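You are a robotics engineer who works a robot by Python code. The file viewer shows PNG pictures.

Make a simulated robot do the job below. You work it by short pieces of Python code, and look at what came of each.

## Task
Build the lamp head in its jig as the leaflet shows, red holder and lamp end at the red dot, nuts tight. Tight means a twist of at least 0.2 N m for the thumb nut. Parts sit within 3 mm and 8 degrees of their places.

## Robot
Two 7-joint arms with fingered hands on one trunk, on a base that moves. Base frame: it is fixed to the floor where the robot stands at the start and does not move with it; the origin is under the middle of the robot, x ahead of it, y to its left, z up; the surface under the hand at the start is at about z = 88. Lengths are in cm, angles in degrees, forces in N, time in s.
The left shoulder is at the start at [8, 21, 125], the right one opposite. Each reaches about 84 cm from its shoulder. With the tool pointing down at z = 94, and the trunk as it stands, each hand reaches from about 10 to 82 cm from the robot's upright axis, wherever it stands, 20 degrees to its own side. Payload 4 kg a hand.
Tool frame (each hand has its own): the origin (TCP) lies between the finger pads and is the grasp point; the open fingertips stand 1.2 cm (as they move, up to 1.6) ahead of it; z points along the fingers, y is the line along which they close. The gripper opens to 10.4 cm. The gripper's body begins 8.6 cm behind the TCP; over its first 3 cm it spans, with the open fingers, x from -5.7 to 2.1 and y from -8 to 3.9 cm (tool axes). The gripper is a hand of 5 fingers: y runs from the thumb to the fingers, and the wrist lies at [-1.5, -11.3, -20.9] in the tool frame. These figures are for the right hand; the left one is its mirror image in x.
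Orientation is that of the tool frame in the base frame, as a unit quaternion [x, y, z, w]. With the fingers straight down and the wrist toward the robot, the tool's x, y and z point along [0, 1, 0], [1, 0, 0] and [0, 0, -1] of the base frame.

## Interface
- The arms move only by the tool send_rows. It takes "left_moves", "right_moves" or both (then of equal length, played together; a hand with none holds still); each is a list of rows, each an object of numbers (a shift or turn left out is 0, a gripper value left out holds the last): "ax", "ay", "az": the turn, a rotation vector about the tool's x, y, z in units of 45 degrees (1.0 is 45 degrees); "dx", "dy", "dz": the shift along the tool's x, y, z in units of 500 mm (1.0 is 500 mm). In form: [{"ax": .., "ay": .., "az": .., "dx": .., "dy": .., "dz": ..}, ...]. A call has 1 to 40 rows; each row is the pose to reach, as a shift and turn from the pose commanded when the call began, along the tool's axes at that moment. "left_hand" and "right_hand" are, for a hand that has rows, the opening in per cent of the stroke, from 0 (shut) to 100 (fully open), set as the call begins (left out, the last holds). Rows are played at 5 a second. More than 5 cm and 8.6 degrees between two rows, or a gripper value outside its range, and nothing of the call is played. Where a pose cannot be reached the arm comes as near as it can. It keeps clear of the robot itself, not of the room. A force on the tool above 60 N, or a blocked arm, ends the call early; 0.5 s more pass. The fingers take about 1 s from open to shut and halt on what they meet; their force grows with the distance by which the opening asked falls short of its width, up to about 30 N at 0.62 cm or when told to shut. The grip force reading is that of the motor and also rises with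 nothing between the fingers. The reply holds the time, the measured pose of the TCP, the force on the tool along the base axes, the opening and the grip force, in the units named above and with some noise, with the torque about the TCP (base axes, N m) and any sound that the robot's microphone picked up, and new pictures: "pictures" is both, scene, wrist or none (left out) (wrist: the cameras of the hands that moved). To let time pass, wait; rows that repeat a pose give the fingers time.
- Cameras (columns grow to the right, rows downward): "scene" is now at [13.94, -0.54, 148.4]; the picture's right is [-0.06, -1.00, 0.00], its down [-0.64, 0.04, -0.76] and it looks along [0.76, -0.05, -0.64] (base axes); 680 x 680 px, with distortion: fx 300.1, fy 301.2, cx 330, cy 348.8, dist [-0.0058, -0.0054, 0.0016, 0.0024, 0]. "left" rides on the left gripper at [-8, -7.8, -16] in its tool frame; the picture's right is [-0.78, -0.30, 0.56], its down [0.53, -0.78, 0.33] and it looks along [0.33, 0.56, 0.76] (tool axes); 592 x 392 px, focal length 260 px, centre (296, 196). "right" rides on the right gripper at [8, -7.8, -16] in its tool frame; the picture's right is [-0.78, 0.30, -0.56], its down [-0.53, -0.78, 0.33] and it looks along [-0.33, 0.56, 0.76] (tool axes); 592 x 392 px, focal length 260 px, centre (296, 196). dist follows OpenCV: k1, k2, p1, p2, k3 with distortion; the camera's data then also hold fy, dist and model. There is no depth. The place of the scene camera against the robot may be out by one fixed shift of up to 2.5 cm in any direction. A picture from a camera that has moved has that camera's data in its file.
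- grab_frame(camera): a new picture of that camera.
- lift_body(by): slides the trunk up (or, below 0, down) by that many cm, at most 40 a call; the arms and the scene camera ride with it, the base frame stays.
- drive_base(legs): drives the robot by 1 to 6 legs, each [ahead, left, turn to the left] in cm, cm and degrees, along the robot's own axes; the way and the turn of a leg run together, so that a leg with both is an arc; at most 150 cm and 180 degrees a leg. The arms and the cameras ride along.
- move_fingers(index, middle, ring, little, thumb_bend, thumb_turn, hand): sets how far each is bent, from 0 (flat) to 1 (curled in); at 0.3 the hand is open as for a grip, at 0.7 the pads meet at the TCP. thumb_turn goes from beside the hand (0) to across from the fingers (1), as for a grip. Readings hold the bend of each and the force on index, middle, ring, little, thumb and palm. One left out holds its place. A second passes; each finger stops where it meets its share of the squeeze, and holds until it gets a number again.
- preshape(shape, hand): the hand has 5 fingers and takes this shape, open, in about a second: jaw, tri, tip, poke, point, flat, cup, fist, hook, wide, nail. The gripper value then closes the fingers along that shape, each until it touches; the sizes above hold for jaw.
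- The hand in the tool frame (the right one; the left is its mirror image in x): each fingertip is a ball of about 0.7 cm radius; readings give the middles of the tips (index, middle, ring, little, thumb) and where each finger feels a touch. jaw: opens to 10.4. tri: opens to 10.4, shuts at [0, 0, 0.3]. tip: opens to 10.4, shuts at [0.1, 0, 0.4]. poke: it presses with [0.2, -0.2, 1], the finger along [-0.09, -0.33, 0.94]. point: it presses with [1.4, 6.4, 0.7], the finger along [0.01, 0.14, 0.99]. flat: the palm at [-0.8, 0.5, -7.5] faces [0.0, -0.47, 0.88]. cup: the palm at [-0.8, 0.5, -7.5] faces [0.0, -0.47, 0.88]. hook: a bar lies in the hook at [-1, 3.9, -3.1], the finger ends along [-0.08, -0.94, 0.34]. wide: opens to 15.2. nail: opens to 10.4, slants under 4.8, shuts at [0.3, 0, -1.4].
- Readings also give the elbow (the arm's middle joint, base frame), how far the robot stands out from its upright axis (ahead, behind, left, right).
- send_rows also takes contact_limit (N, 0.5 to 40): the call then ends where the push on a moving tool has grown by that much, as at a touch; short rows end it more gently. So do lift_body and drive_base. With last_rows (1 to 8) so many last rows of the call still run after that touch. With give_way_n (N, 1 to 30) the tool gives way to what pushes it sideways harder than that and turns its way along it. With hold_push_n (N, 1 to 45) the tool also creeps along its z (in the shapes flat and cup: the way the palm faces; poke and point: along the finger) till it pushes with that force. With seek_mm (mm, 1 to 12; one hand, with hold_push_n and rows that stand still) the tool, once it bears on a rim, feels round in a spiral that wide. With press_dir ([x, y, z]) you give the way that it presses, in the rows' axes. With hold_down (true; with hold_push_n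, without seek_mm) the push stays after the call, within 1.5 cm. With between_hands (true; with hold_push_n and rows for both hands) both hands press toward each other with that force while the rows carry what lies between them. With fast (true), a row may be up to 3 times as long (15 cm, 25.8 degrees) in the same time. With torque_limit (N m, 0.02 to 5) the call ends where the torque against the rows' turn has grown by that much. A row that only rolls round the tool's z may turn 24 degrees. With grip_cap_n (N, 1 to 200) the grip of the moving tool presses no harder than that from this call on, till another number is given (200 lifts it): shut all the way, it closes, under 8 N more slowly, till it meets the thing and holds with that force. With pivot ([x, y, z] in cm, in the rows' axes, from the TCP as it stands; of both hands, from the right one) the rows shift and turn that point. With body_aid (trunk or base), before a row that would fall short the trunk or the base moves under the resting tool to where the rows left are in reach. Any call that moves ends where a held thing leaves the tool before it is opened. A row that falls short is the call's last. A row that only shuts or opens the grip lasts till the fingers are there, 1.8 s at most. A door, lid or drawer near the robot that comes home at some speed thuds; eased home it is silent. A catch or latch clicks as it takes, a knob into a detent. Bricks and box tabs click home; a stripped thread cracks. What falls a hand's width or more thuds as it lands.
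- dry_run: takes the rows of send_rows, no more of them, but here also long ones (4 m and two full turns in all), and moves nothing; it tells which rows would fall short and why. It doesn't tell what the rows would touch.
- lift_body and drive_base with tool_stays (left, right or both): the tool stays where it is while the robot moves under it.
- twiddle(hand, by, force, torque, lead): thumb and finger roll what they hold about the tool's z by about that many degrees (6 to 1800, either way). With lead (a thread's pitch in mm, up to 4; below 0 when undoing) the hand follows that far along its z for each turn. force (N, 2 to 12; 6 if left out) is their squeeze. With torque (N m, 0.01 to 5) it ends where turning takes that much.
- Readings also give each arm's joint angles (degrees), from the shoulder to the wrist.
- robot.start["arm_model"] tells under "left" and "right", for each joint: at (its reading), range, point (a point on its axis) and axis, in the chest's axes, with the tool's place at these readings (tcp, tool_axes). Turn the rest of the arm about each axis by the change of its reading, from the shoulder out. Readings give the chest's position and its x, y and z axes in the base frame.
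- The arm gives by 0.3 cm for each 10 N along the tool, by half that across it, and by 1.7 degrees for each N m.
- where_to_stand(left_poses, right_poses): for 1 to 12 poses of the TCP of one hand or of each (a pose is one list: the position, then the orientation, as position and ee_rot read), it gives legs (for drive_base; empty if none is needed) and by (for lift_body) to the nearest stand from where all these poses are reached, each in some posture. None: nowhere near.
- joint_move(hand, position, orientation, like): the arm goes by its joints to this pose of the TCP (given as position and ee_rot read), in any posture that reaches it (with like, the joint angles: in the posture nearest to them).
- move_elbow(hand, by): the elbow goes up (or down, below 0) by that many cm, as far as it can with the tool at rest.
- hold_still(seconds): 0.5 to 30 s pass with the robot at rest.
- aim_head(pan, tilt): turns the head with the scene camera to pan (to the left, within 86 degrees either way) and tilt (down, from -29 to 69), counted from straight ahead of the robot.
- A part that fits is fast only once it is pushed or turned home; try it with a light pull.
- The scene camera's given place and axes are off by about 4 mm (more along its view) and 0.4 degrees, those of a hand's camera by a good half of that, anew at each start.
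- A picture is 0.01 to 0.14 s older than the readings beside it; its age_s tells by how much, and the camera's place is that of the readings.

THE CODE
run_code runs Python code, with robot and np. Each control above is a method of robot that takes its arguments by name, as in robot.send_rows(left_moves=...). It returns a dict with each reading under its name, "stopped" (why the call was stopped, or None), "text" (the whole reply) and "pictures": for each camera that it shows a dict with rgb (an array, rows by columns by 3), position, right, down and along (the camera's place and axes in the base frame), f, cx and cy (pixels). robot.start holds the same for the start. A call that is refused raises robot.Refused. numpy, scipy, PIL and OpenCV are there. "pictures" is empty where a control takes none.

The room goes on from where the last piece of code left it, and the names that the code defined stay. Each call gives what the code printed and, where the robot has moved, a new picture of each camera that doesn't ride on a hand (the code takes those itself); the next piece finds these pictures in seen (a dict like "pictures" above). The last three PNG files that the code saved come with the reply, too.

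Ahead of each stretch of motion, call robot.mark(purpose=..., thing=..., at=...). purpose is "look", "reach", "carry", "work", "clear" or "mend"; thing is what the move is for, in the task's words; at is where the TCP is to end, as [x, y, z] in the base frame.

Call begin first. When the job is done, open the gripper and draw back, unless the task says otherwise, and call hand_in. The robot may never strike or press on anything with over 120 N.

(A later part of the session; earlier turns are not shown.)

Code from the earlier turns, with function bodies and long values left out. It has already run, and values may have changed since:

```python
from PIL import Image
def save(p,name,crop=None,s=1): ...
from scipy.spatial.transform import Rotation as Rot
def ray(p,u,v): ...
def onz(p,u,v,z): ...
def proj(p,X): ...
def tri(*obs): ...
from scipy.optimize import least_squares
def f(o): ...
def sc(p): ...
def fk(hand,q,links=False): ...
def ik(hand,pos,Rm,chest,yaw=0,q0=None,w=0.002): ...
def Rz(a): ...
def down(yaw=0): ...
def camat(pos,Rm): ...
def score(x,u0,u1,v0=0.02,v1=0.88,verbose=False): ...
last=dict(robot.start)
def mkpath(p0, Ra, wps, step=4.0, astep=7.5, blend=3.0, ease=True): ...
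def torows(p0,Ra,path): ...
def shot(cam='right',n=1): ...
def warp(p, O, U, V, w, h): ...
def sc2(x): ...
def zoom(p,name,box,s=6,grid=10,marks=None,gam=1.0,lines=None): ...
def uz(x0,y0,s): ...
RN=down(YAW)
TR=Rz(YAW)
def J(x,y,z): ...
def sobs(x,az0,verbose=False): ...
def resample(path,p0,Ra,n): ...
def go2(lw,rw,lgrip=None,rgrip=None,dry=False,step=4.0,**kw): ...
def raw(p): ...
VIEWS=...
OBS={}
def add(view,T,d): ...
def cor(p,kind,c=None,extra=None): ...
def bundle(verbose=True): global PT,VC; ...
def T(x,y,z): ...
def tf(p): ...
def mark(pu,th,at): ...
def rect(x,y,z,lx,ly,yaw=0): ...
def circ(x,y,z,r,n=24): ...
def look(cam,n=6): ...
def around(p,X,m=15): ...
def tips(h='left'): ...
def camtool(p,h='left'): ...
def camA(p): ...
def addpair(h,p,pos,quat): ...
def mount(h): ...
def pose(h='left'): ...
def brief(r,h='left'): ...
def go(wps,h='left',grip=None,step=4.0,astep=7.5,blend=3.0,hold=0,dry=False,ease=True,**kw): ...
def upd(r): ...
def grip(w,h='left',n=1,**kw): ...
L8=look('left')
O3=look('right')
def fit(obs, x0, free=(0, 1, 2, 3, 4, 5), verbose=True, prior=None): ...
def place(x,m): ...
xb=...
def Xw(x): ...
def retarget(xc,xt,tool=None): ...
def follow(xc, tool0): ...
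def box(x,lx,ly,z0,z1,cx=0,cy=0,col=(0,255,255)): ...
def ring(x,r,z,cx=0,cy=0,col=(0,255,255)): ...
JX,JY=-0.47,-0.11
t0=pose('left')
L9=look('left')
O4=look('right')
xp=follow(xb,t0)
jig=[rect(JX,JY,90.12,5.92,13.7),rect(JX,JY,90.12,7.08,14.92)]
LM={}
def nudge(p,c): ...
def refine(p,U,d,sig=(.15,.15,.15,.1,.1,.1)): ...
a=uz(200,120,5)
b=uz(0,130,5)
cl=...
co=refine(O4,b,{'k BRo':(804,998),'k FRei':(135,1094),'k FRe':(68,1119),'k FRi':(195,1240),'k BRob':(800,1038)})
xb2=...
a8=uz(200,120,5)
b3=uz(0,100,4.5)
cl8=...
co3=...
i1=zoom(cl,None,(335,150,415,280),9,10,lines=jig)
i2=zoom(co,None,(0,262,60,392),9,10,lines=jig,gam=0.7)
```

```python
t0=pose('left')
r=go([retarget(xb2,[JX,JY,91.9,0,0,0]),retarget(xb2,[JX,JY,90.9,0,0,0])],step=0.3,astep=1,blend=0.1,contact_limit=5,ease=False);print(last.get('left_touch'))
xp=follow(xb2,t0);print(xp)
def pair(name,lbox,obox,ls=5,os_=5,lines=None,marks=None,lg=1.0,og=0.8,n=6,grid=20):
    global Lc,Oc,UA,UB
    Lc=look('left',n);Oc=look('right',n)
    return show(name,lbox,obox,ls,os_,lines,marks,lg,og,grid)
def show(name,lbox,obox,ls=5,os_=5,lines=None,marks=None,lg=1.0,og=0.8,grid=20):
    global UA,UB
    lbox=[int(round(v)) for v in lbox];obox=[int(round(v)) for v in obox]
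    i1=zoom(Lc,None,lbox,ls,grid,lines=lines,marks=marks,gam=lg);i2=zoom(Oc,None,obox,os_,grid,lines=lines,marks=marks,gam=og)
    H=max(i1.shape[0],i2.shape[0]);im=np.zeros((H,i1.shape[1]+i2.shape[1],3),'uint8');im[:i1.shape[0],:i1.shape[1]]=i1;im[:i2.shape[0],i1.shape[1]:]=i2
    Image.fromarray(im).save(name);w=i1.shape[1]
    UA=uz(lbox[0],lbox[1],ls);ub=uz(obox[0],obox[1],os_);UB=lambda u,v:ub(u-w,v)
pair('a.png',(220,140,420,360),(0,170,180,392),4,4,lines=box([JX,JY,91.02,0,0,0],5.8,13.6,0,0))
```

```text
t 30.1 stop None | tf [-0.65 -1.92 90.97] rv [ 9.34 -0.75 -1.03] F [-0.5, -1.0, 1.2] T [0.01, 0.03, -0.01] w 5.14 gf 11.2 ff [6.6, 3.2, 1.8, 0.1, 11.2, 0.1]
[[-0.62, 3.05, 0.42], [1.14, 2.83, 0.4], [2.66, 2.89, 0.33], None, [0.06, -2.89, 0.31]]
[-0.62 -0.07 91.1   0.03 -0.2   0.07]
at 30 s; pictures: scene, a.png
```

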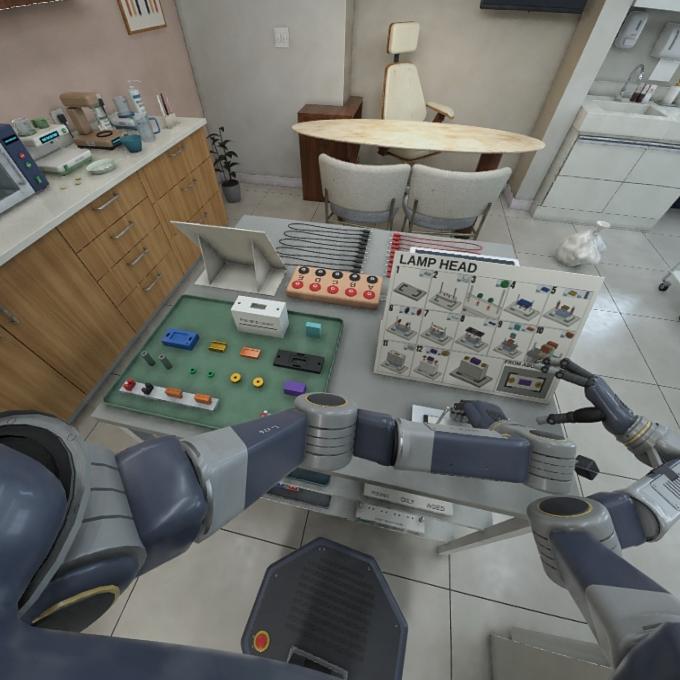

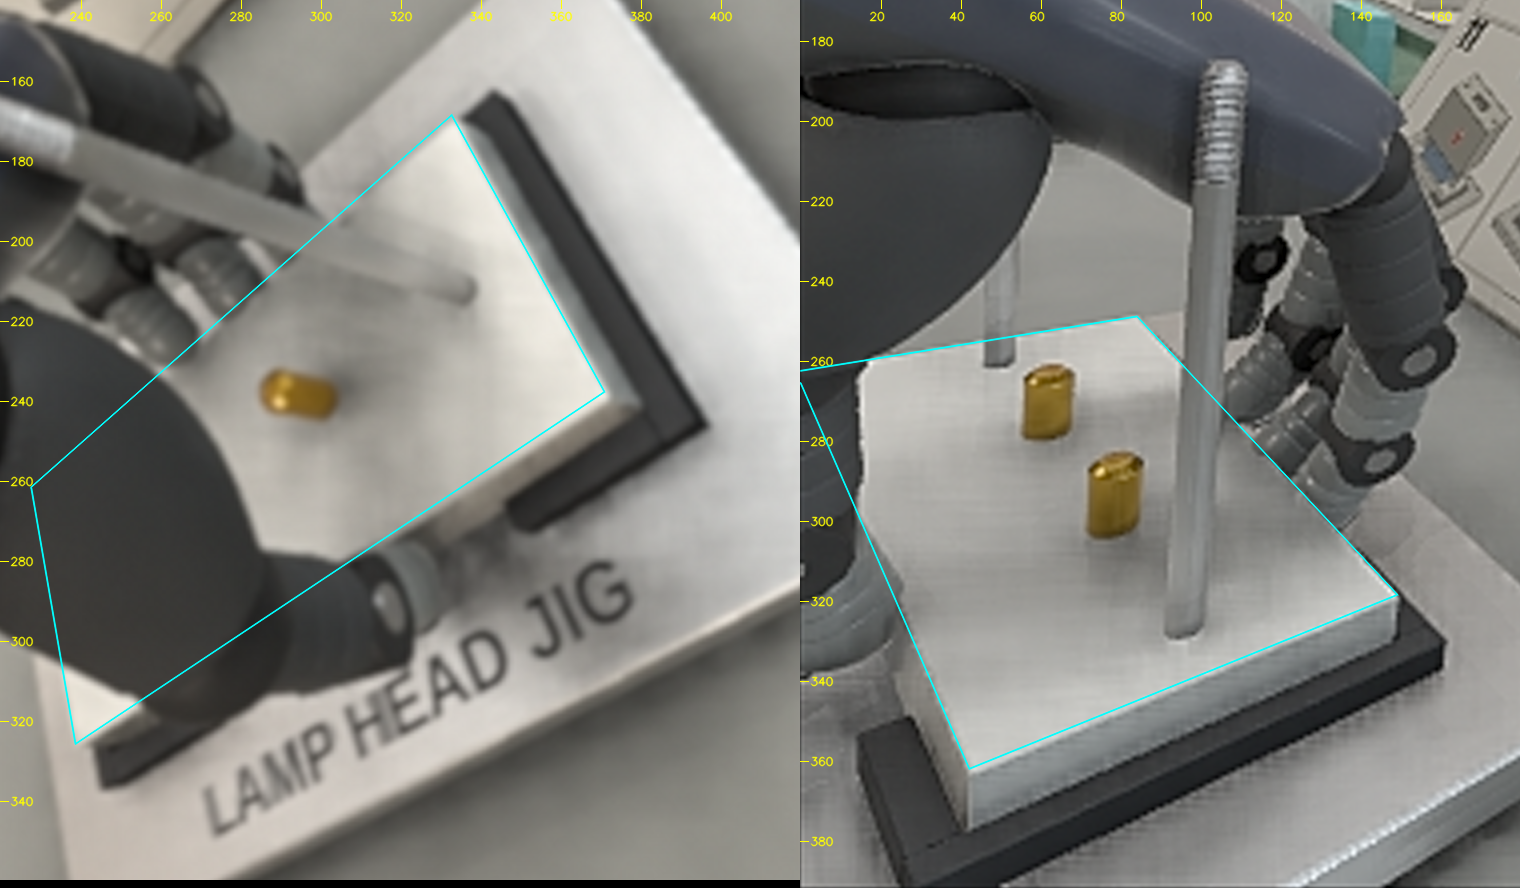

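```python
mark('clear','base plate with posts',T(JX,JY-1.3,104))
r=grip(7.6)
L10=look('left');O5=look('right')
p,R_=pose('left');q=tf(p)
SE2=np.array([3.3,60.25]);SE1=np.array([3.3,65.25]);print(tf(PT['seal2']),tf(PT['seal1']))
mark('reach','green seal',T(*SE2,89.7))
r=go([(T(q[0],q[1]+0.5,97),R_),(T(q[0],q[1]+1.0,105),RN),(T(1,25,105),RN),(T(SE2[0],SE2[1]-4,101),RN),(T(*SE2,95),RN)],blend=5)
r=upd(robot.preshape(shape='tip',hand='left'));brief(r);print(last['left_fingertips'],last['left_bend'])
L11=look('left');O6=look('right')
zoom(L11,'a.png',(150,100,500,392),4,20,marks=np.vstack([tips(),T(*SE2,89.45),T(*SE1,89.45)]));
zoom(O6,'b.png',(0,160,180,392),5,20,lines=box([JX,JY,91.02,0,0,0],5.8,13.6,0,0),gam=0.8);
```

```text
t 31.4 stop None | tf [-0.51 -1.95 90.74] rv [ 9.42 -0.6  -1.1 ] F [-0.3, 0.4, 0.4] T [-0.03, -0.02, 0.0] w 7.6 gf 0.0 ff [0.1, 0.1, 0.1, 0.0, 0.0, 0.0]
   tips [[-0.61, 4.52, 0.36], [1.13, 4.49, 0.4], [2.81, 4.6, 0.01], [4.21, 4.57, -1.42], [0.02, -4.62, 0.26]] 
   touch None
[ 3.27 60.32 89.32] [ 3.24 65.3  89.35]
t 36.6 stop None | tf [ 3.24 60.14 95.15] rv [0.01 0.23 0.04] F [0.5, -0.1, -0.8] T [0.0, 0.01, 0.0] w 7.62 gf 0.1 ff [0.0, 0.1, 0.0, 0.0, 0.1, 0.0]
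t 37.5 stop None | tf [ 3.23 60.13 95.16] rv [-0.01  0.21  0.02] F [0.4, 0.1, 0.0] T [-0.01, 0.0, 0.01] w 10.0 gf 0.0 ff [0.0, 0.0, 0.1, 0.0, 0.0, 0.0]
[[-0.07, 5.43, 0.47], [0.89, -0.25, -4.47], [2.51, -0.82, -5.12], [3.66, -0.96, -5.66], [0.05, -5.96, 0.19]] [0.32, 0.92, 0.92, 0.93, 0.33, 0.97]
at 38 s; pictures: scene, a.png, b.png
```

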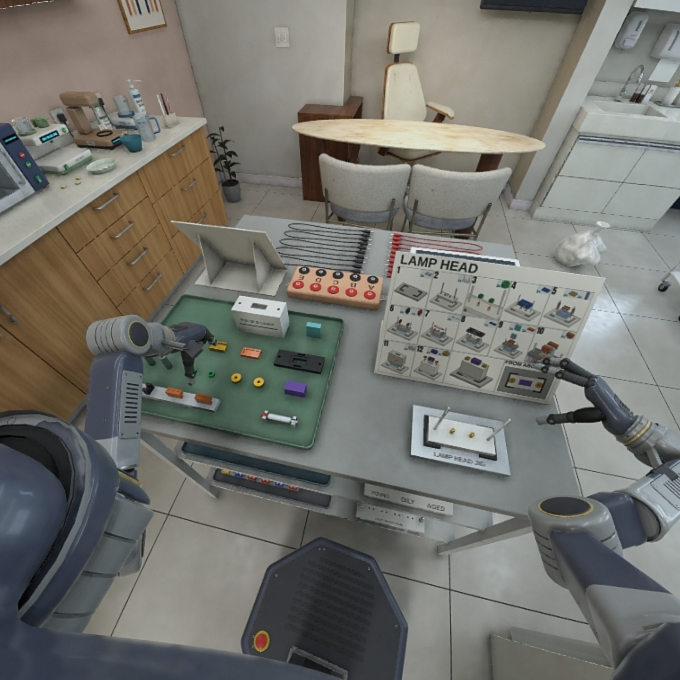

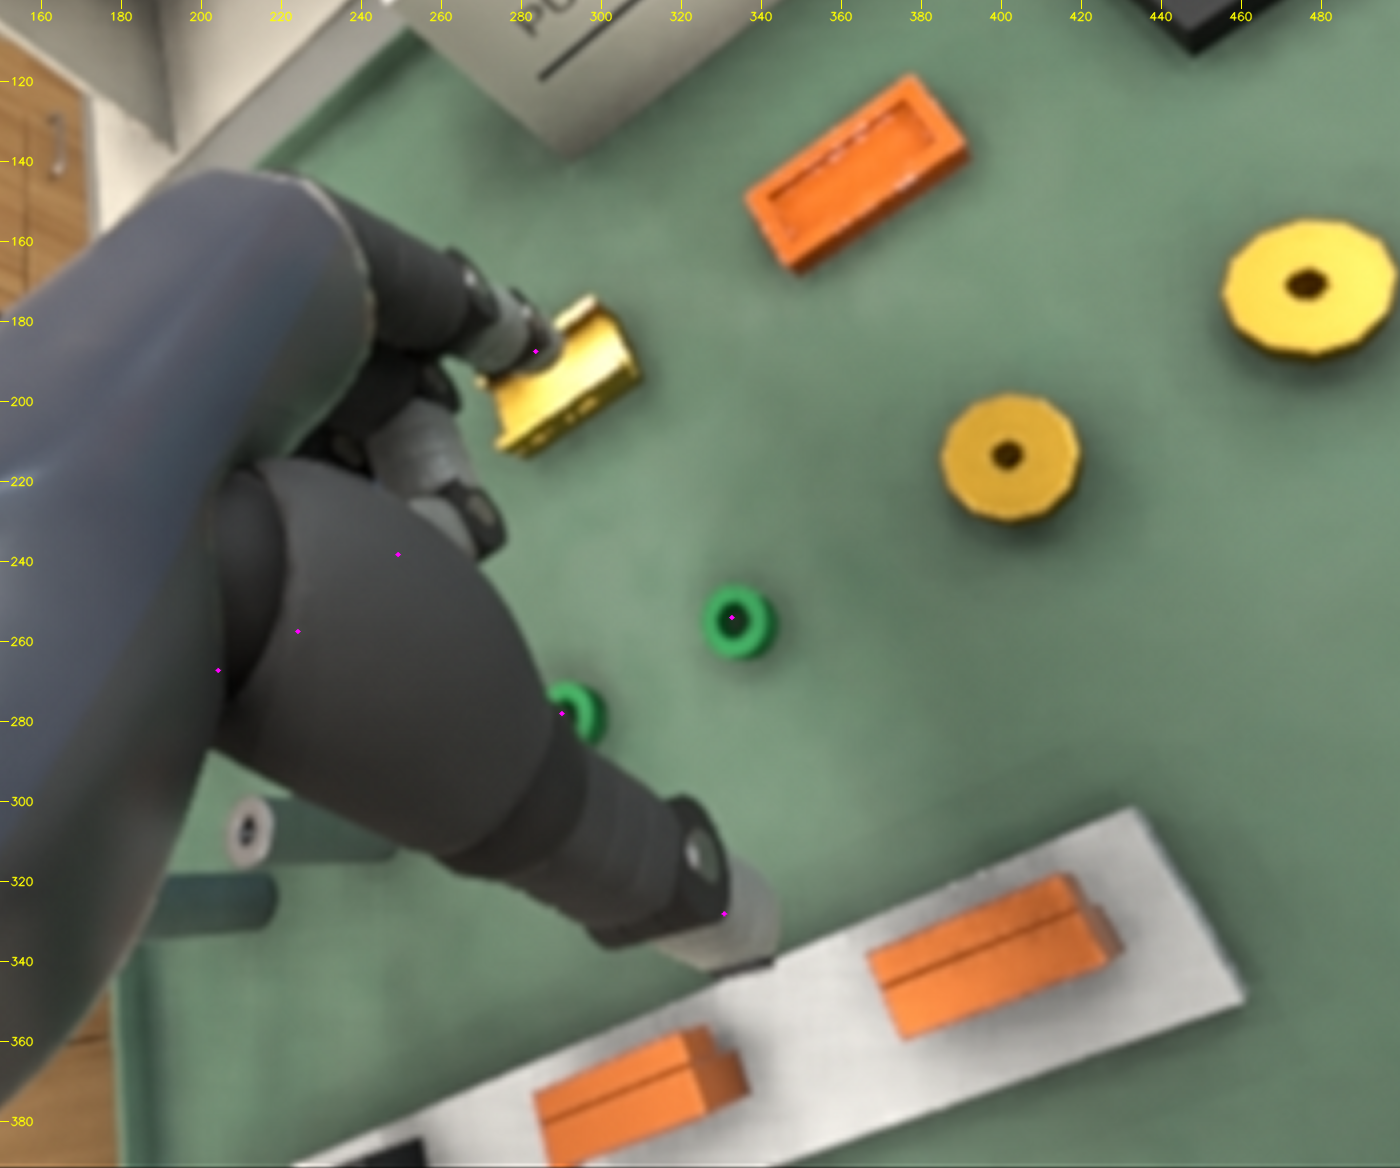

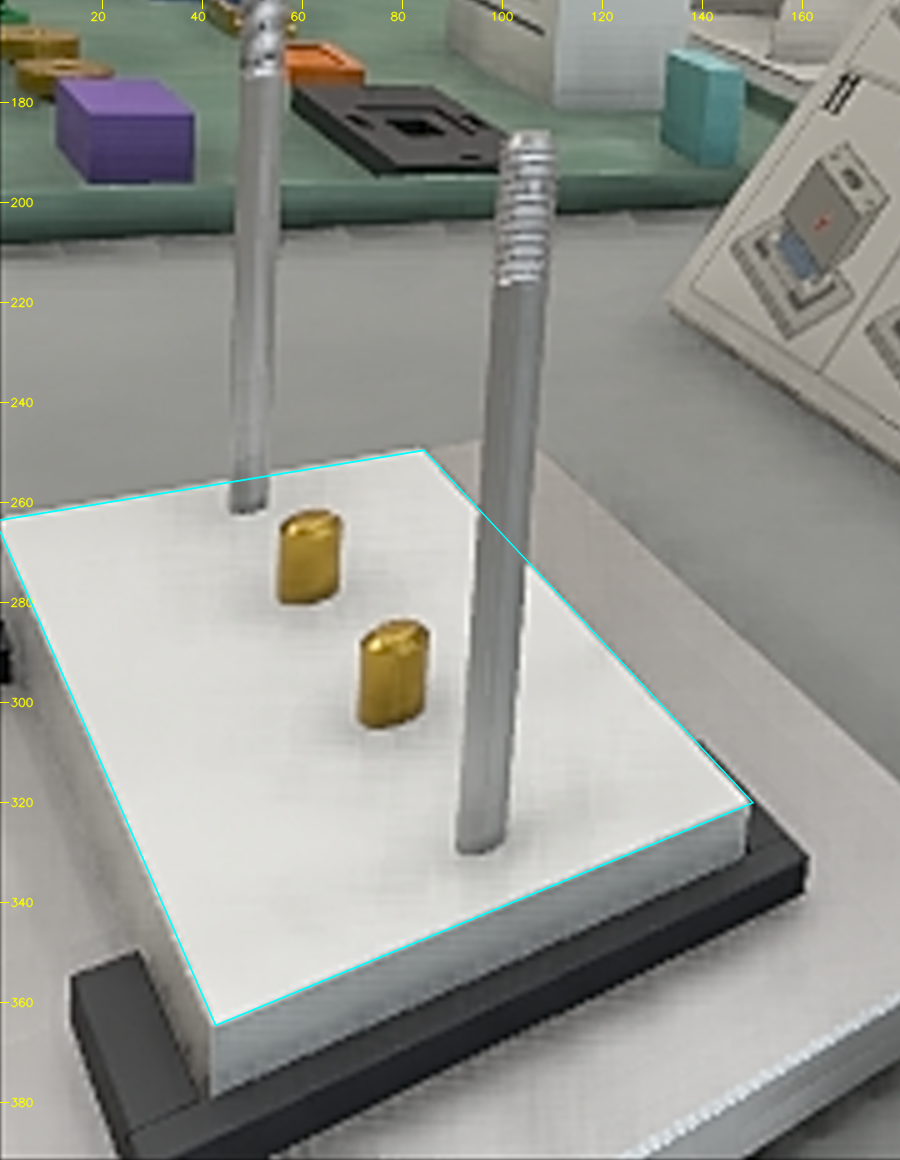

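```python
VIEWS['L11']=(L11['raw'],'left')
u=uz(150,100,4)
add('L11',u,{'seal2':(733,620),'nut1':(1007,455),'nut2':(1307,284),'sp2':(248,831),'frame':(855,170),'rack BR':(1134,805),'rack FR':(1247,996),'hous FLb':(568,162),'pl FL':(1193,38)})
for k in [k for k in OBS if k.startswith('h ')]:pass
OBS['pl FL'].pop('L11')
bundle(False)
for k in('seal1','seal2','nut1','nut2','sp1','sp2','frame','rack BR','rack FR','hous FLb','blk dot','blk dot2','blk s1','blk s2','refl','cl1','cl2','hk','hr','cap','cry','lampL','lampR'):print(k,tf(PT[k]))
s=tf(PT['seal2']);x=np.r_[s,0,0,0]
zoom(VC['L11'],'a.png',(315,237,355,273),22,5,lines=ring(x,0.75,0)+ring(x,0.4,0)+ring(x,0.75,-0.7,col=(255,0,255)));
```

```text
left [-0.06  0.27  0.23  0.    0.15  0.19] [0.07 0.08 0.06 0.08 0.16 0.08]
right [ 0.    0.02 -0.07 -0.04  0.17  0.11] [0.08 0.06 0.06 0.15 0.1  0.07]
scene [ 0.15 -0.04 -0.2   0.09 -0.67  1.6 ] [0.19 0.11 0.07 0.32 0.28 0.29]
seal1 [ 3.26 65.3  89.32]
seal2 [ 3.29 60.31 89.3 ]
nut1 [ 3.3  53.34 89.8 ]
nut2 [ 3.31 47.33 89.82]
sp1 [ 3.23 77.27 93.07]
sp2 [ 3.25 72.26 93.09]
frame [11.79 52.74 89.26]
rack BR [-3.19 54.73 89.72]
rack FR [-6.17 54.73 89.73]
hous FLb [18.79 59.59 88.78]
blk dot [10.01 76.76 90.69]
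blk dot2 [10.02 69.9  90.81]
blk s1 [11.7  76.69 90.8 ]
blk s2 [11.71 69.91 90.77]
refl [11.6  62.21 89.82]
cl1 [-4.5  65.07 91.86]
cl2 [-4.49 57.65 91.86]
hk [-4.59 72.07 91.42]
hr [-4.43 77.24 91.19]
cap [ 3.32 37.78 90.85]
cry [21.62 37.89 93.2 ]
lampL [-4.69 43.65 89.76]
lampR [-4.83 35.02 89.97]
at 38 s; pictures: a.png
```

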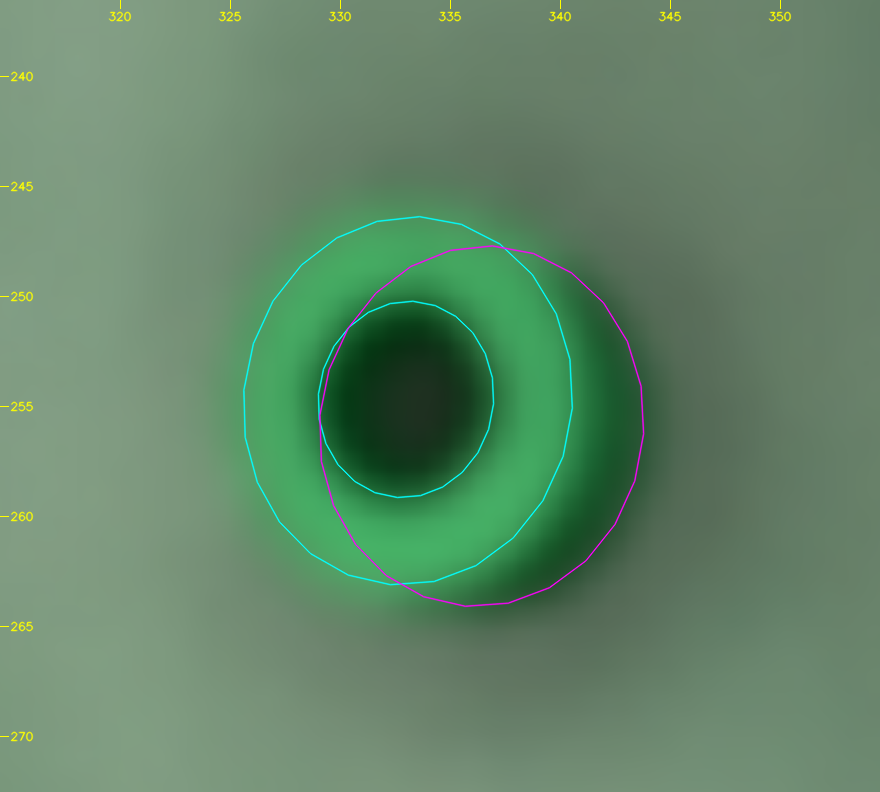

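```python
SE2=tf(PT['seal2'])[:2];SE1=tf(PT['seal1'])[:2]
r=go([(T(*SE2,90.6),RN)],grip=3.0,step=1.3);print(last['left_fingertips'])
r=go([(T(*SE2,89.2),RN)],step=0.2,ease=False,contact_limit=2.5);print(last['left_fingertips'],last.get('left_touch'),last['left_position'])
L12=look('left');x=np.r_[tf(PT['seal2']),0,0,0]
zoom(L12,'a.png',(250,200,340,290),11,10,marks=tips(),lines=ring(x,0.8,0)+ring(x,0.43,0));
```

```text
t 39.0 stop None | tf [ 3.21 60.45 90.44] rv [ 0.04 -0.2  -0.06] F [-0.3, 0.5, -0.3] T [-0.01, -0.01, 0.0] w 2.88 gf 0.0 ff [0.1, 0.1, 0.1, 0.0, 0.0, 0.0]
[[-0.15, 1.45, 0.3], [0.89, -0.33, -4.72], [2.46, -0.65, -5.61], [3.62, -0.8, -6.33], [-0.1, -2.07, 0.25]]
t 41.2 stop stopped in row 7 (left hand): the force on the tool changed by as much as was asked; the commanded pose now lies on the row's line, as far along as the tool got | tf [ 3.44 60.25 89.71] rv [ 0.11 -0.28 -0.07] F [0.2, -0.1, 1.3] T [0.02, 0.01, 0.05] w 3.17 gf 0.0 ff [0.2, 0.0, 0.0, 0.0, 1.3, 0.1]
   > stopped in row 7 (left hand): the force on the tool changed by as much as was asked; the commanded pose now lies on the row's line, as far along as the tool got
[[-0.05, 2.21, 0.38], [0.89, -0.41, -4.68], [2.51, -0.68, -5.5], [3.57, -0.77, -6.23], [0.08, -2.27, 0.21]] [None, None, None, None, [-0.33, -2.6, 1.14]] [61.18, 25.03, 89.55]
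at 41 s; pictures: scene, a.png
```

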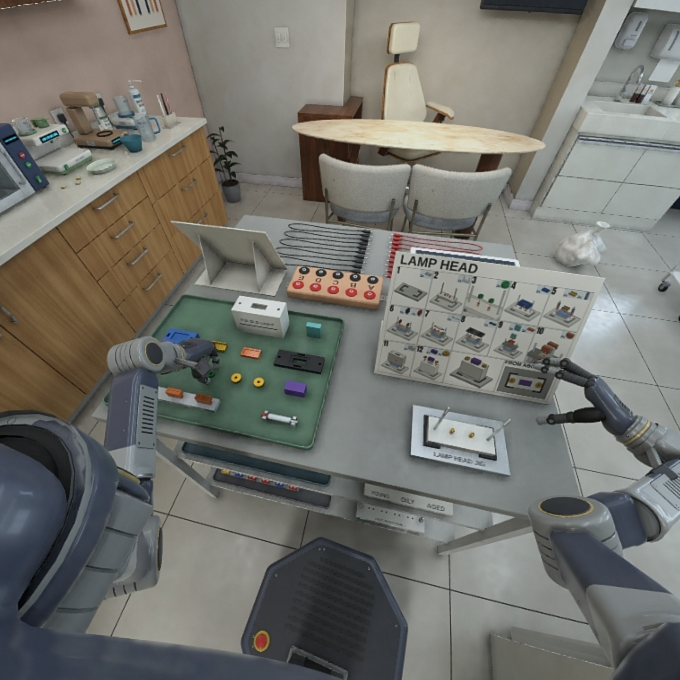

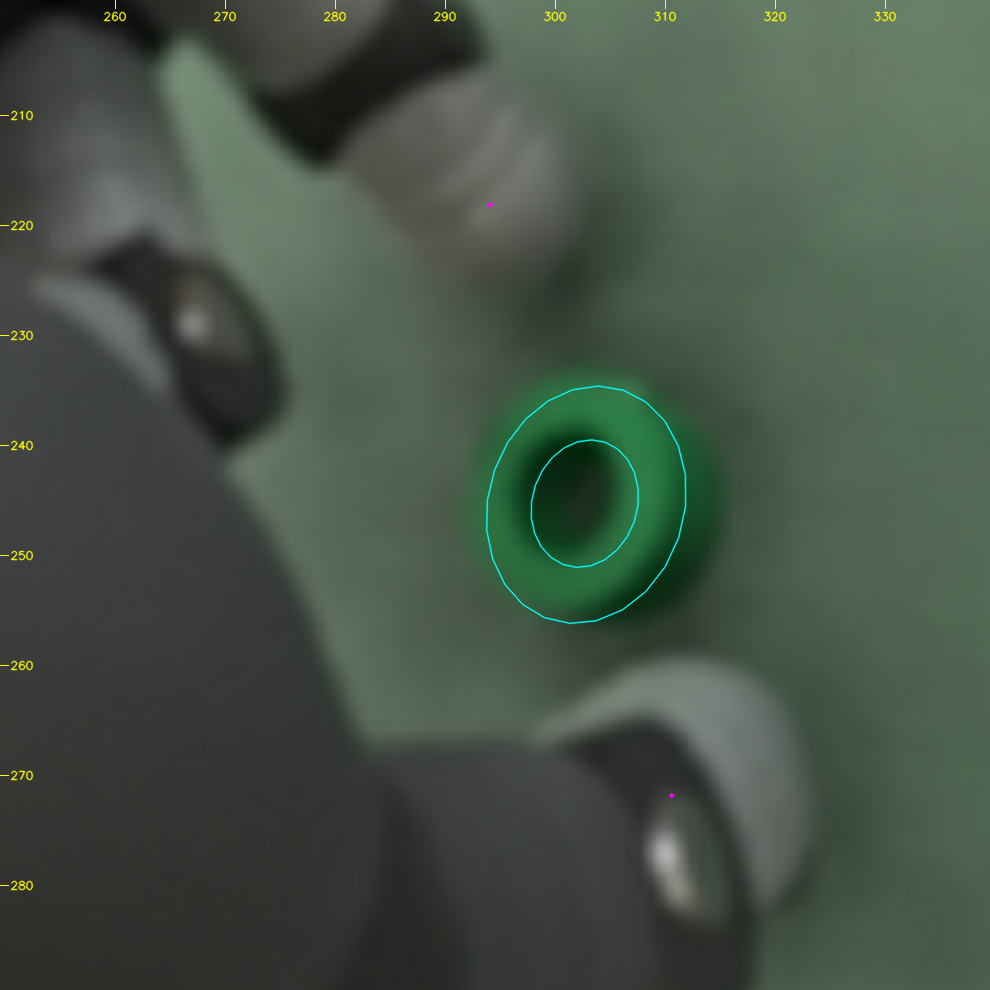

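```python
r=grip(0,grip_cap_n=5);print(last['left_position'])
L13=look('left')
zoom(L13,'a.png',(260,205,335,280),12,10,marks=tips(),lines=ring(x,0.8,0)+ring(x,0.43,0),gam=0.8);
```

```text
t 41.9 stop None | tf [ 3.42 60.22 89.73] rv [ 0.09 -0.29 -0.07] F [-0.2, 0.8, 2.0] T [0.04, 0.04, 0.0] w 1.93 gf 0.0 ff [0.7, 0.1, 0.0, 0.0, 1.4, 0.0]
   tips [[0.02, 1.63, 0.4], [0.89, -0.41, -4.68], [2.51, -0.68, -5.5], [3.57, -0.77, -6.23], [-0.02, -1.64, 0.21]] 
   touch [[-0.29, 1.81, 1.16], None, None, None, [-0.27, -2.01, 1.2]]
[61.17, 25.01, 89.58]
at 42 s; pictures: scene, a.png
```

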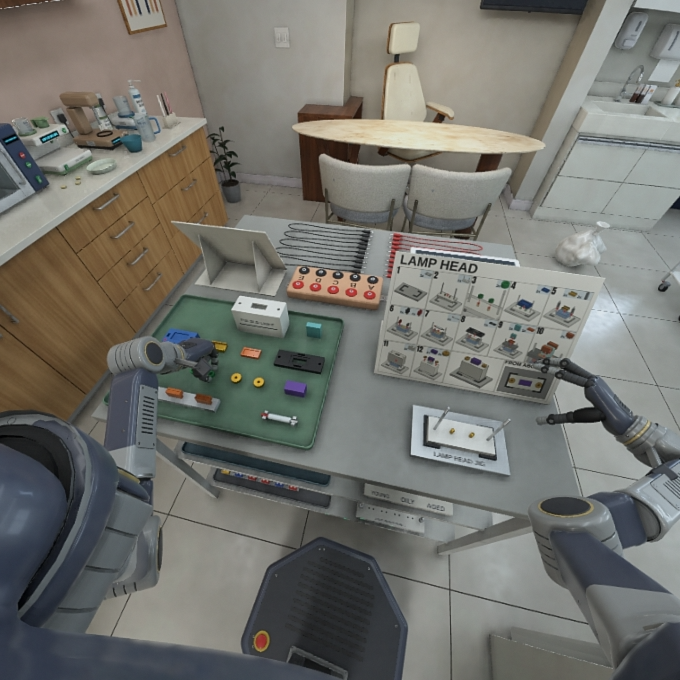

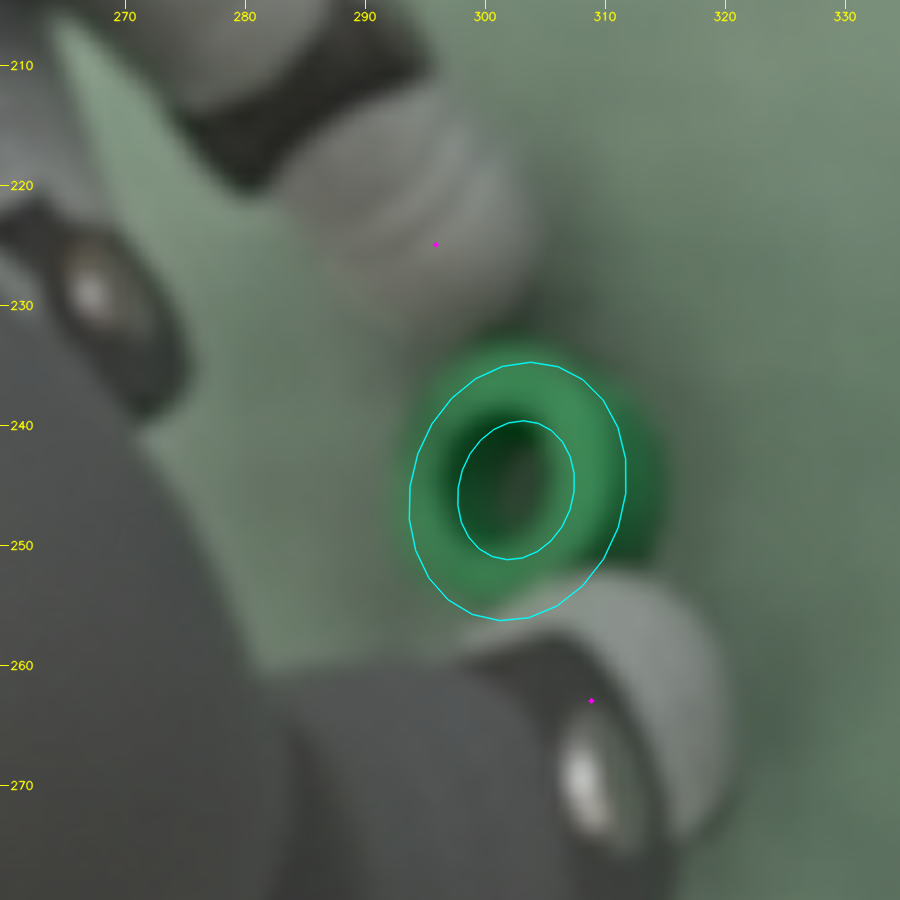

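```python
r=upd(robot.send_rows(left_moves=[dict(dx=0.0)]*4));brief(r);print(last['left_fingertips'],last.get('left_touch'))
L13=look('left')
zoom(L13,'a.png',(260,205,335,280),12,10,marks=tips(),lines=ring(x,0.8,0)+ring(x,0.43,0),gam=0.8);
```

```text
t 43.6 stop None | tf [ 3.43 60.25 89.74] rv [ 0.12 -0.34 -0.08] F [-0.6, -0.8, 3.9] T [0.0, 0.06, 0.0] w 0.94 gf 2.9 ff [3.3, 0.1, 0.0, 0.1, 5.4, 0.0]
[[-0.05, 1.29, 0.38], [0.87, -0.27, -5.33], [2.48, -0.65, -6.01], [3.59, -0.76, -6.59], [0.02, -1.31, 0.34]] [[0.07, 0.69, 0.49], None, None, None, [-0.06, -1.03, 0.68]]
at 44 s; pictures: scene, a.png
```

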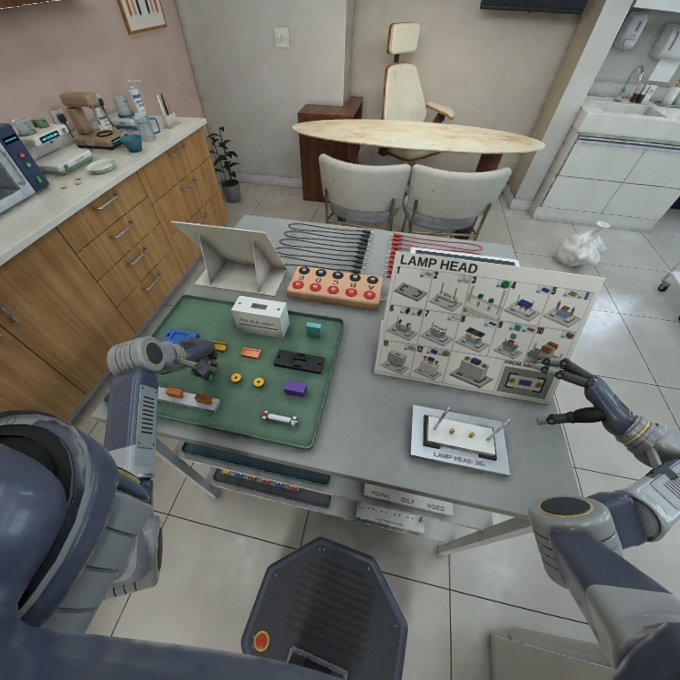

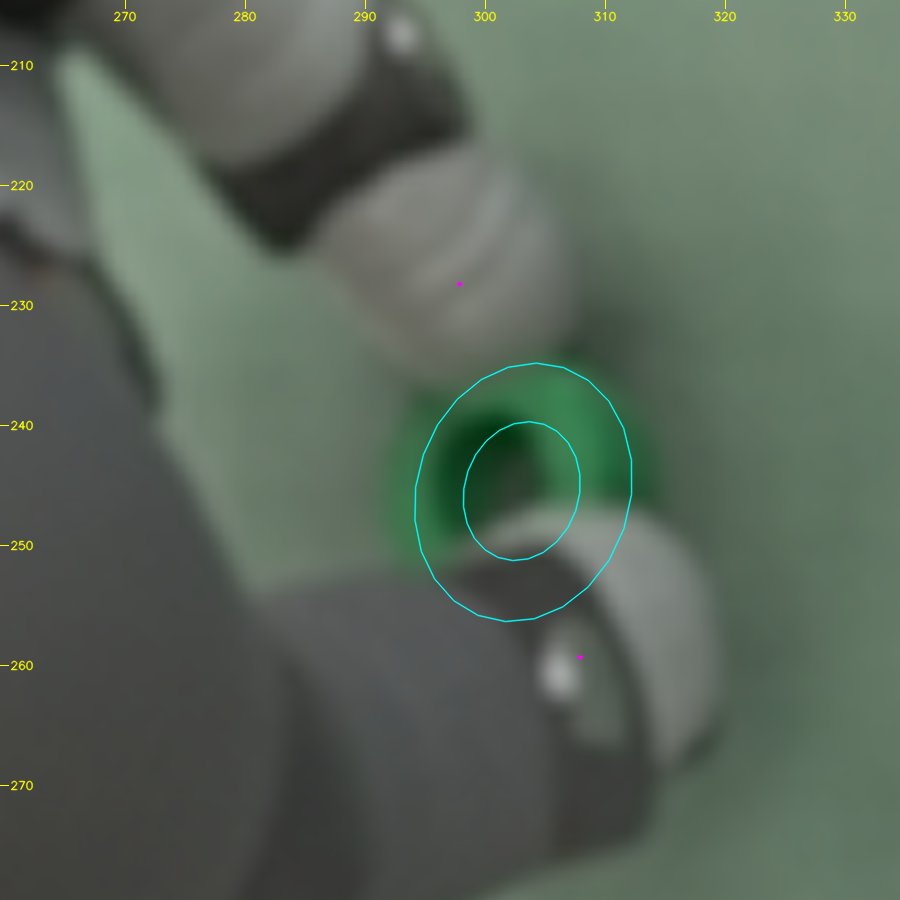

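```python
mark('carry','green seal',T(JX,JY-2,91.9))
q=tf(pose()[0])
r=go([(T(q[0],q[1],93.5),RN)],step=0.8);print(last['left_fingertips'],last.get('left_touch'))
L14=look('left')
zoom(L14,'a.png',(260,205,335,280),12,10,marks=tips(),gam=0.8);
```

```text
t 44.8 stop stopped in row 4 (left hand): the held thing left the tool; the commanded pose is now the measured one | tf [ 3.22 60.28 91.  ] rv [ 0.09 -0.29 -0.01] F [0.1, -0.4, 0.2] T [-0.02, 0.01, -0.02] w 0.01 gf 3.3 ff [0.0, 0.1, 0.0, 0.0, 0.0, 0.0]
   > stopped in row 4 (left hand): the held thing left the tool; the commanded pose is now the measured one
[[-0.06, 0.66, 0.47], [0.86, -0.41, -4.69], [2.48, -0.7, -5.61], [3.64, -0.76, -6.12], [-0.02, -0.73, 0.37]] None
at 45 s; pictures: scene, a.png
```

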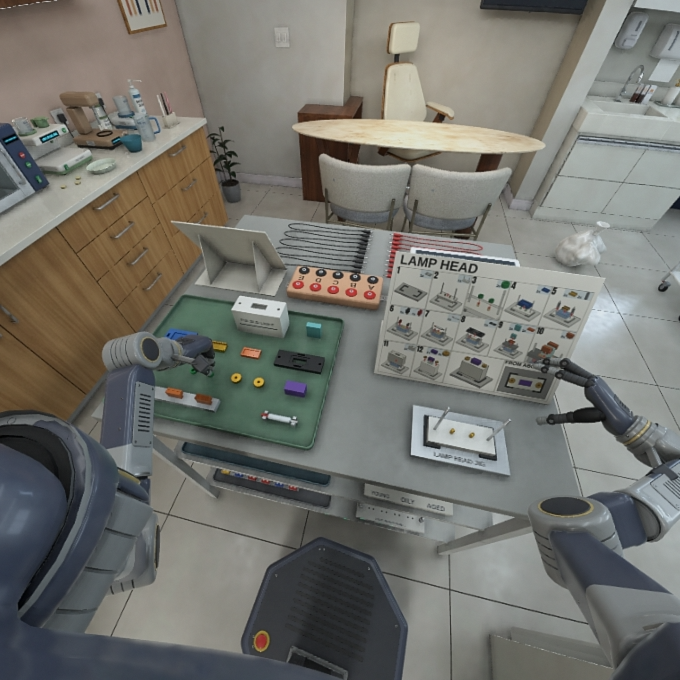

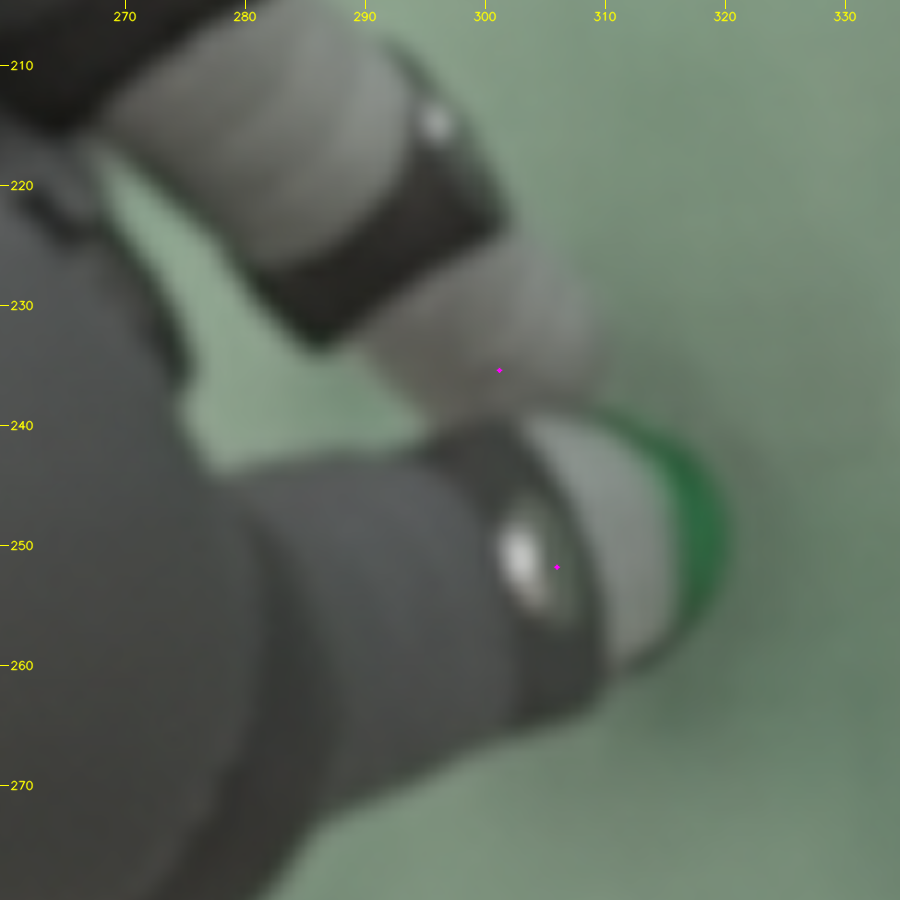

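```python
mark('mend','green seal',T(*SE2,88.5))
r=go([(T(*SE2,93.3),RN)],step=1.5)
r=upd(robot.preshape(shape='nail',hand='left'));brief(r);print(last['left_fingertips'],last['left_bend'])
L15=look('left')
zoom(L15,'a.png',(280,210,370,300),10,10,marks=tips(),lines=ring(x,0.8,0)+ring(x,0.43,0),gam=0.9);
```

```text
t 45.9 stop None | tf [ 3.31 60.32 93.21] rv [ 0.08 -0.21 -0.01] F [0.3, 0.2, 0.5] T [0.0, 0.01, 0.0] w 0.01 gf 5.4 ff [0.0, 0.1, 0.0, 0.1, 0.0, 0.1]
t 46.8 stop None | tf [ 3.31 60.31 93.19] rv [ 0.06 -0.19 -0.02] F [0.7, -0.5, -0.2] T [0.04, -0.02, 0.02] w 9.51 gf 0.0 ff [0.0, 0.0, 0.0, 0.0, 0.1, 0.1]
[[0.04, 5.11, 0.55], [0.88, -0.5, -4.77], [2.54, -0.72, -5.77], [3.59, -0.76, -6.34], [0.0, -5.63, 0.15]] [0.34, 0.94, 0.96, 0.97, 0.34, 0.98]
at 50 s; pictures: scene, a.png
```

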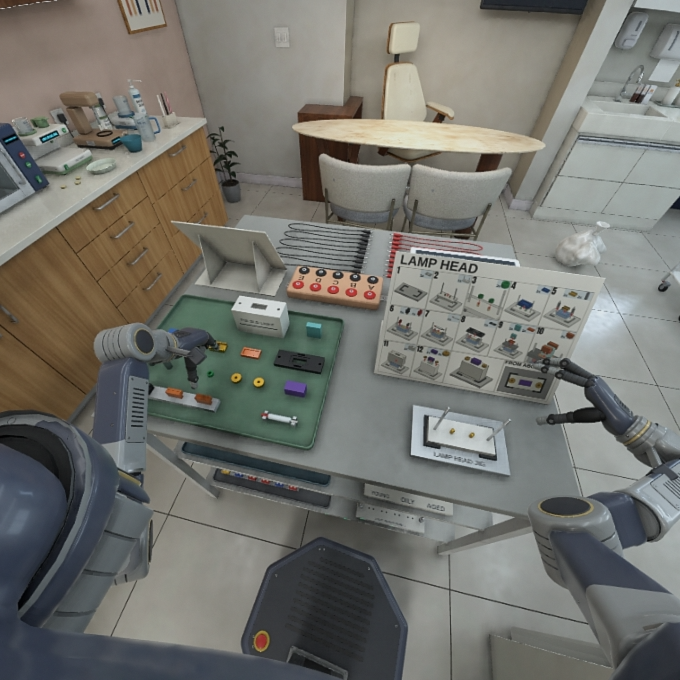

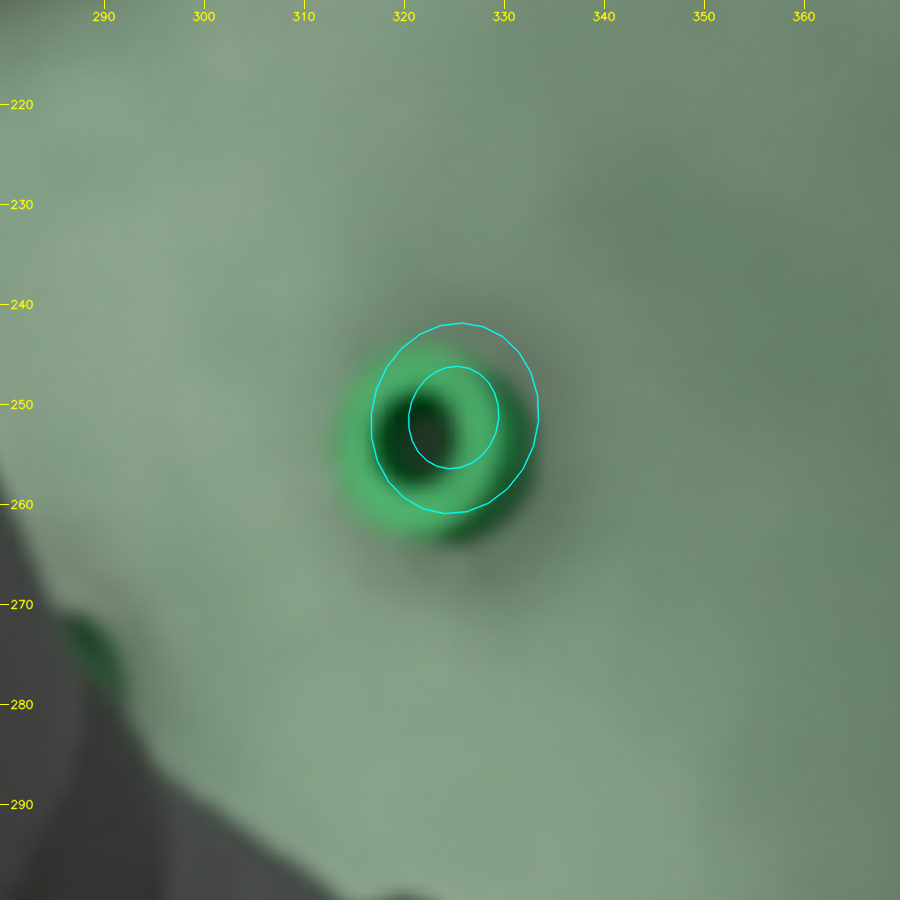

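```python
u=uz(280,210,10);s=tf(onz(L15,*u(412,438),89.3));print(s);SE2=s[:2];x=np.r_[s,0,0,0]
r=go([(T(SE2[0],SE2[1]-0.2,90.6),RN)],grip=2.7,step=0.6);print(last['left_fingertips'])
L16=look('left')
zoom(L16,'a.png',(240,195,340,295),9,10,marks=tips(),lines=ring(x,0.8,0)+ring(x,0.43,0),gam=0.9);
```

```text
[ 3.31 60.73 89.3 ]
t 53.8 stop None | tf [ 3.35 60.64 90.62] rv [-0.01  0.31 -0.12] F [-0.3, 0.3, -0.3] T [0.0, 0.03, 0.01] w 2.88 gf 0.1 ff [0.0, 0.0, 0.0, 0.0, 0.0, 0.0]
[[-0.22, 1.98, -1.38], [0.86, -0.37, -4.66], [2.41, -0.7, -5.66], [3.71, -0.81, -6.13], [-0.2, -2.24, -1.58]]
at 54 s; pictures: scene, a.png
```

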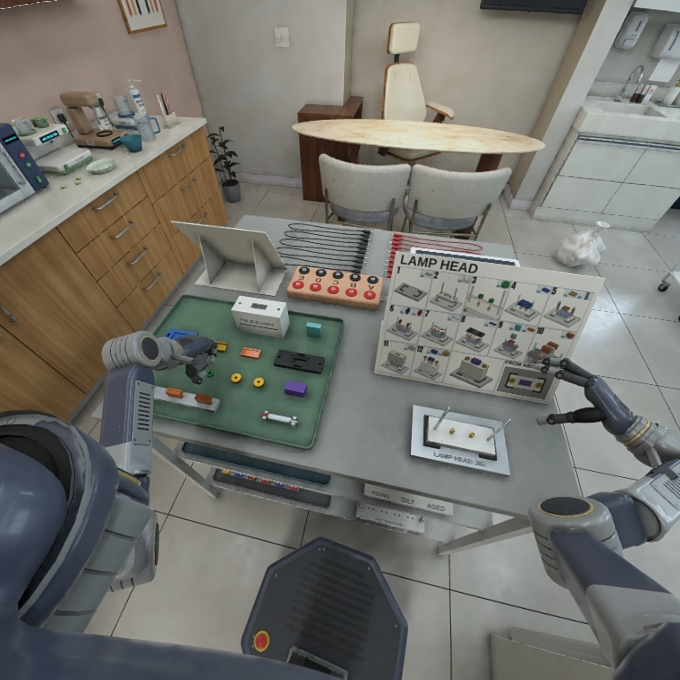

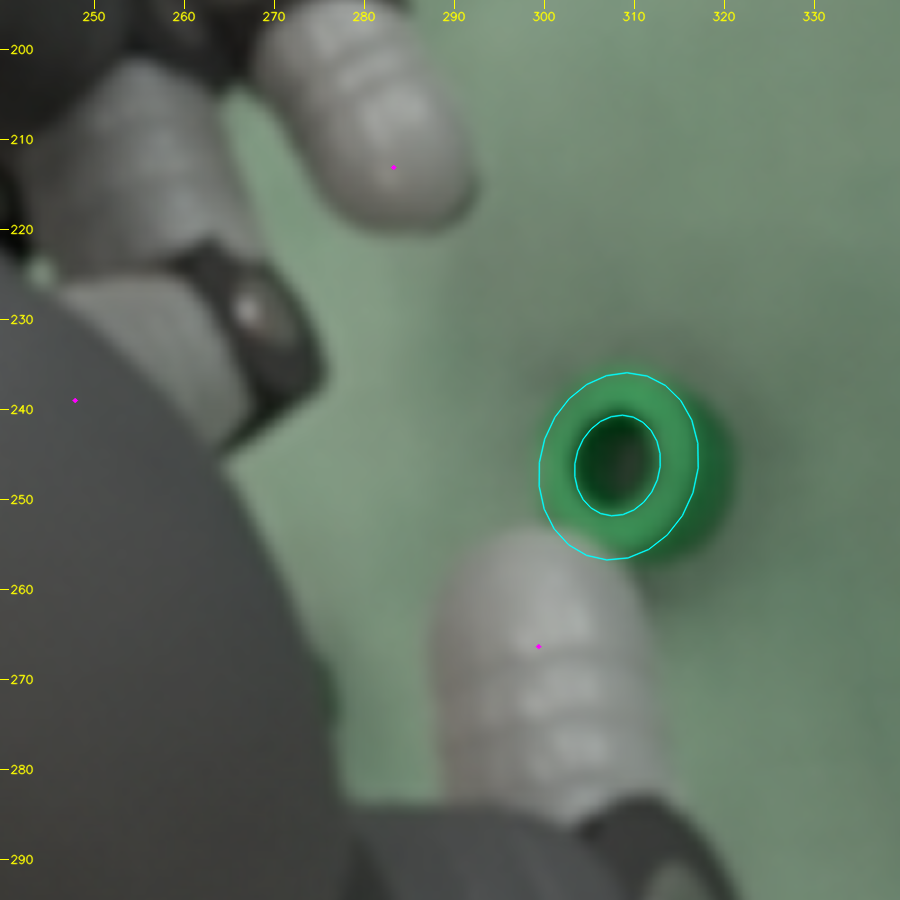

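```python
NAIL=np.array([-0.22,-0.1,-1.45])
def tcp_for(pt,R_,off): return np.array(pt)-R_@off
g=tcp_for(T(*SE2,88.9),RN,NAIL)
r=go([(g+[0,0,1.3],RN),(g,RN)],step=0.35,blend=0.3,ease=False,contact_limit=3);print(last['left_fingertips'],last.get('left_touch'),last['left_position'])
r=grip(0,n=7,grip_cap_n=5,hold_push_n=2)
L17=look('left')
zoom(L17,'a.png',(240,195,330,285),10,10,marks=tips(),lines=ring(x,0.8,0)+ring(x,0.43,0),gam=0.8);
```

```text
t 56.6 stop stopped in row 10 (left hand): the force on the tool changed by as much as was asked; the commanded pose now lies on the row's line, as far along as the tool got | tf [ 3.51 60.73 87.75] rv [ 0.07 -0.12 -0.25] F [0.3, 0.0, 0.5] T [-0.01, 0.0, 0.01] w 2.66 gf 0.1 ff [0.0, 0.0, 0.0, 0.1, 0.0, 0.0]
   > stopped in row 10 (left hand): the force on the tool changed by as much as was asked; the commanded pose now lies on the row's line, as far along as the tool got
[[-0.22, 1.98, -1.38], [0.86, -0.37, -4.66], [2.47, -0.65, -5.53], [3.61, -0.8, -6.23], [-0.21, -2.12, -1.49]] None [61.39, 25.5, 87.7]
t 59.3 stop None | tf [ 3.5 60.7 87.8] rv [ 0.06 -0.18 -0.23] F [-0.5, -0.5, 1.6] T [0.0, -0.01, 0.02] w 0.97 gf 3.3 ff [6.4, 0.0, 0.1, 0.0, 5.2, 0.0]
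   tips [[-0.35, 1.23, -1.23], [0.86, -0.26, -5.49], [2.45, -0.62, -6.21], [3.81, -0.7, -6.8], [-0.3, -1.5, -1.55]] 
   touch [[-0.07, 0.74, -0.84], None, None, None, [0.04, -0.9, -1.1]]
at 59 s; pictures: scene, a.png
```

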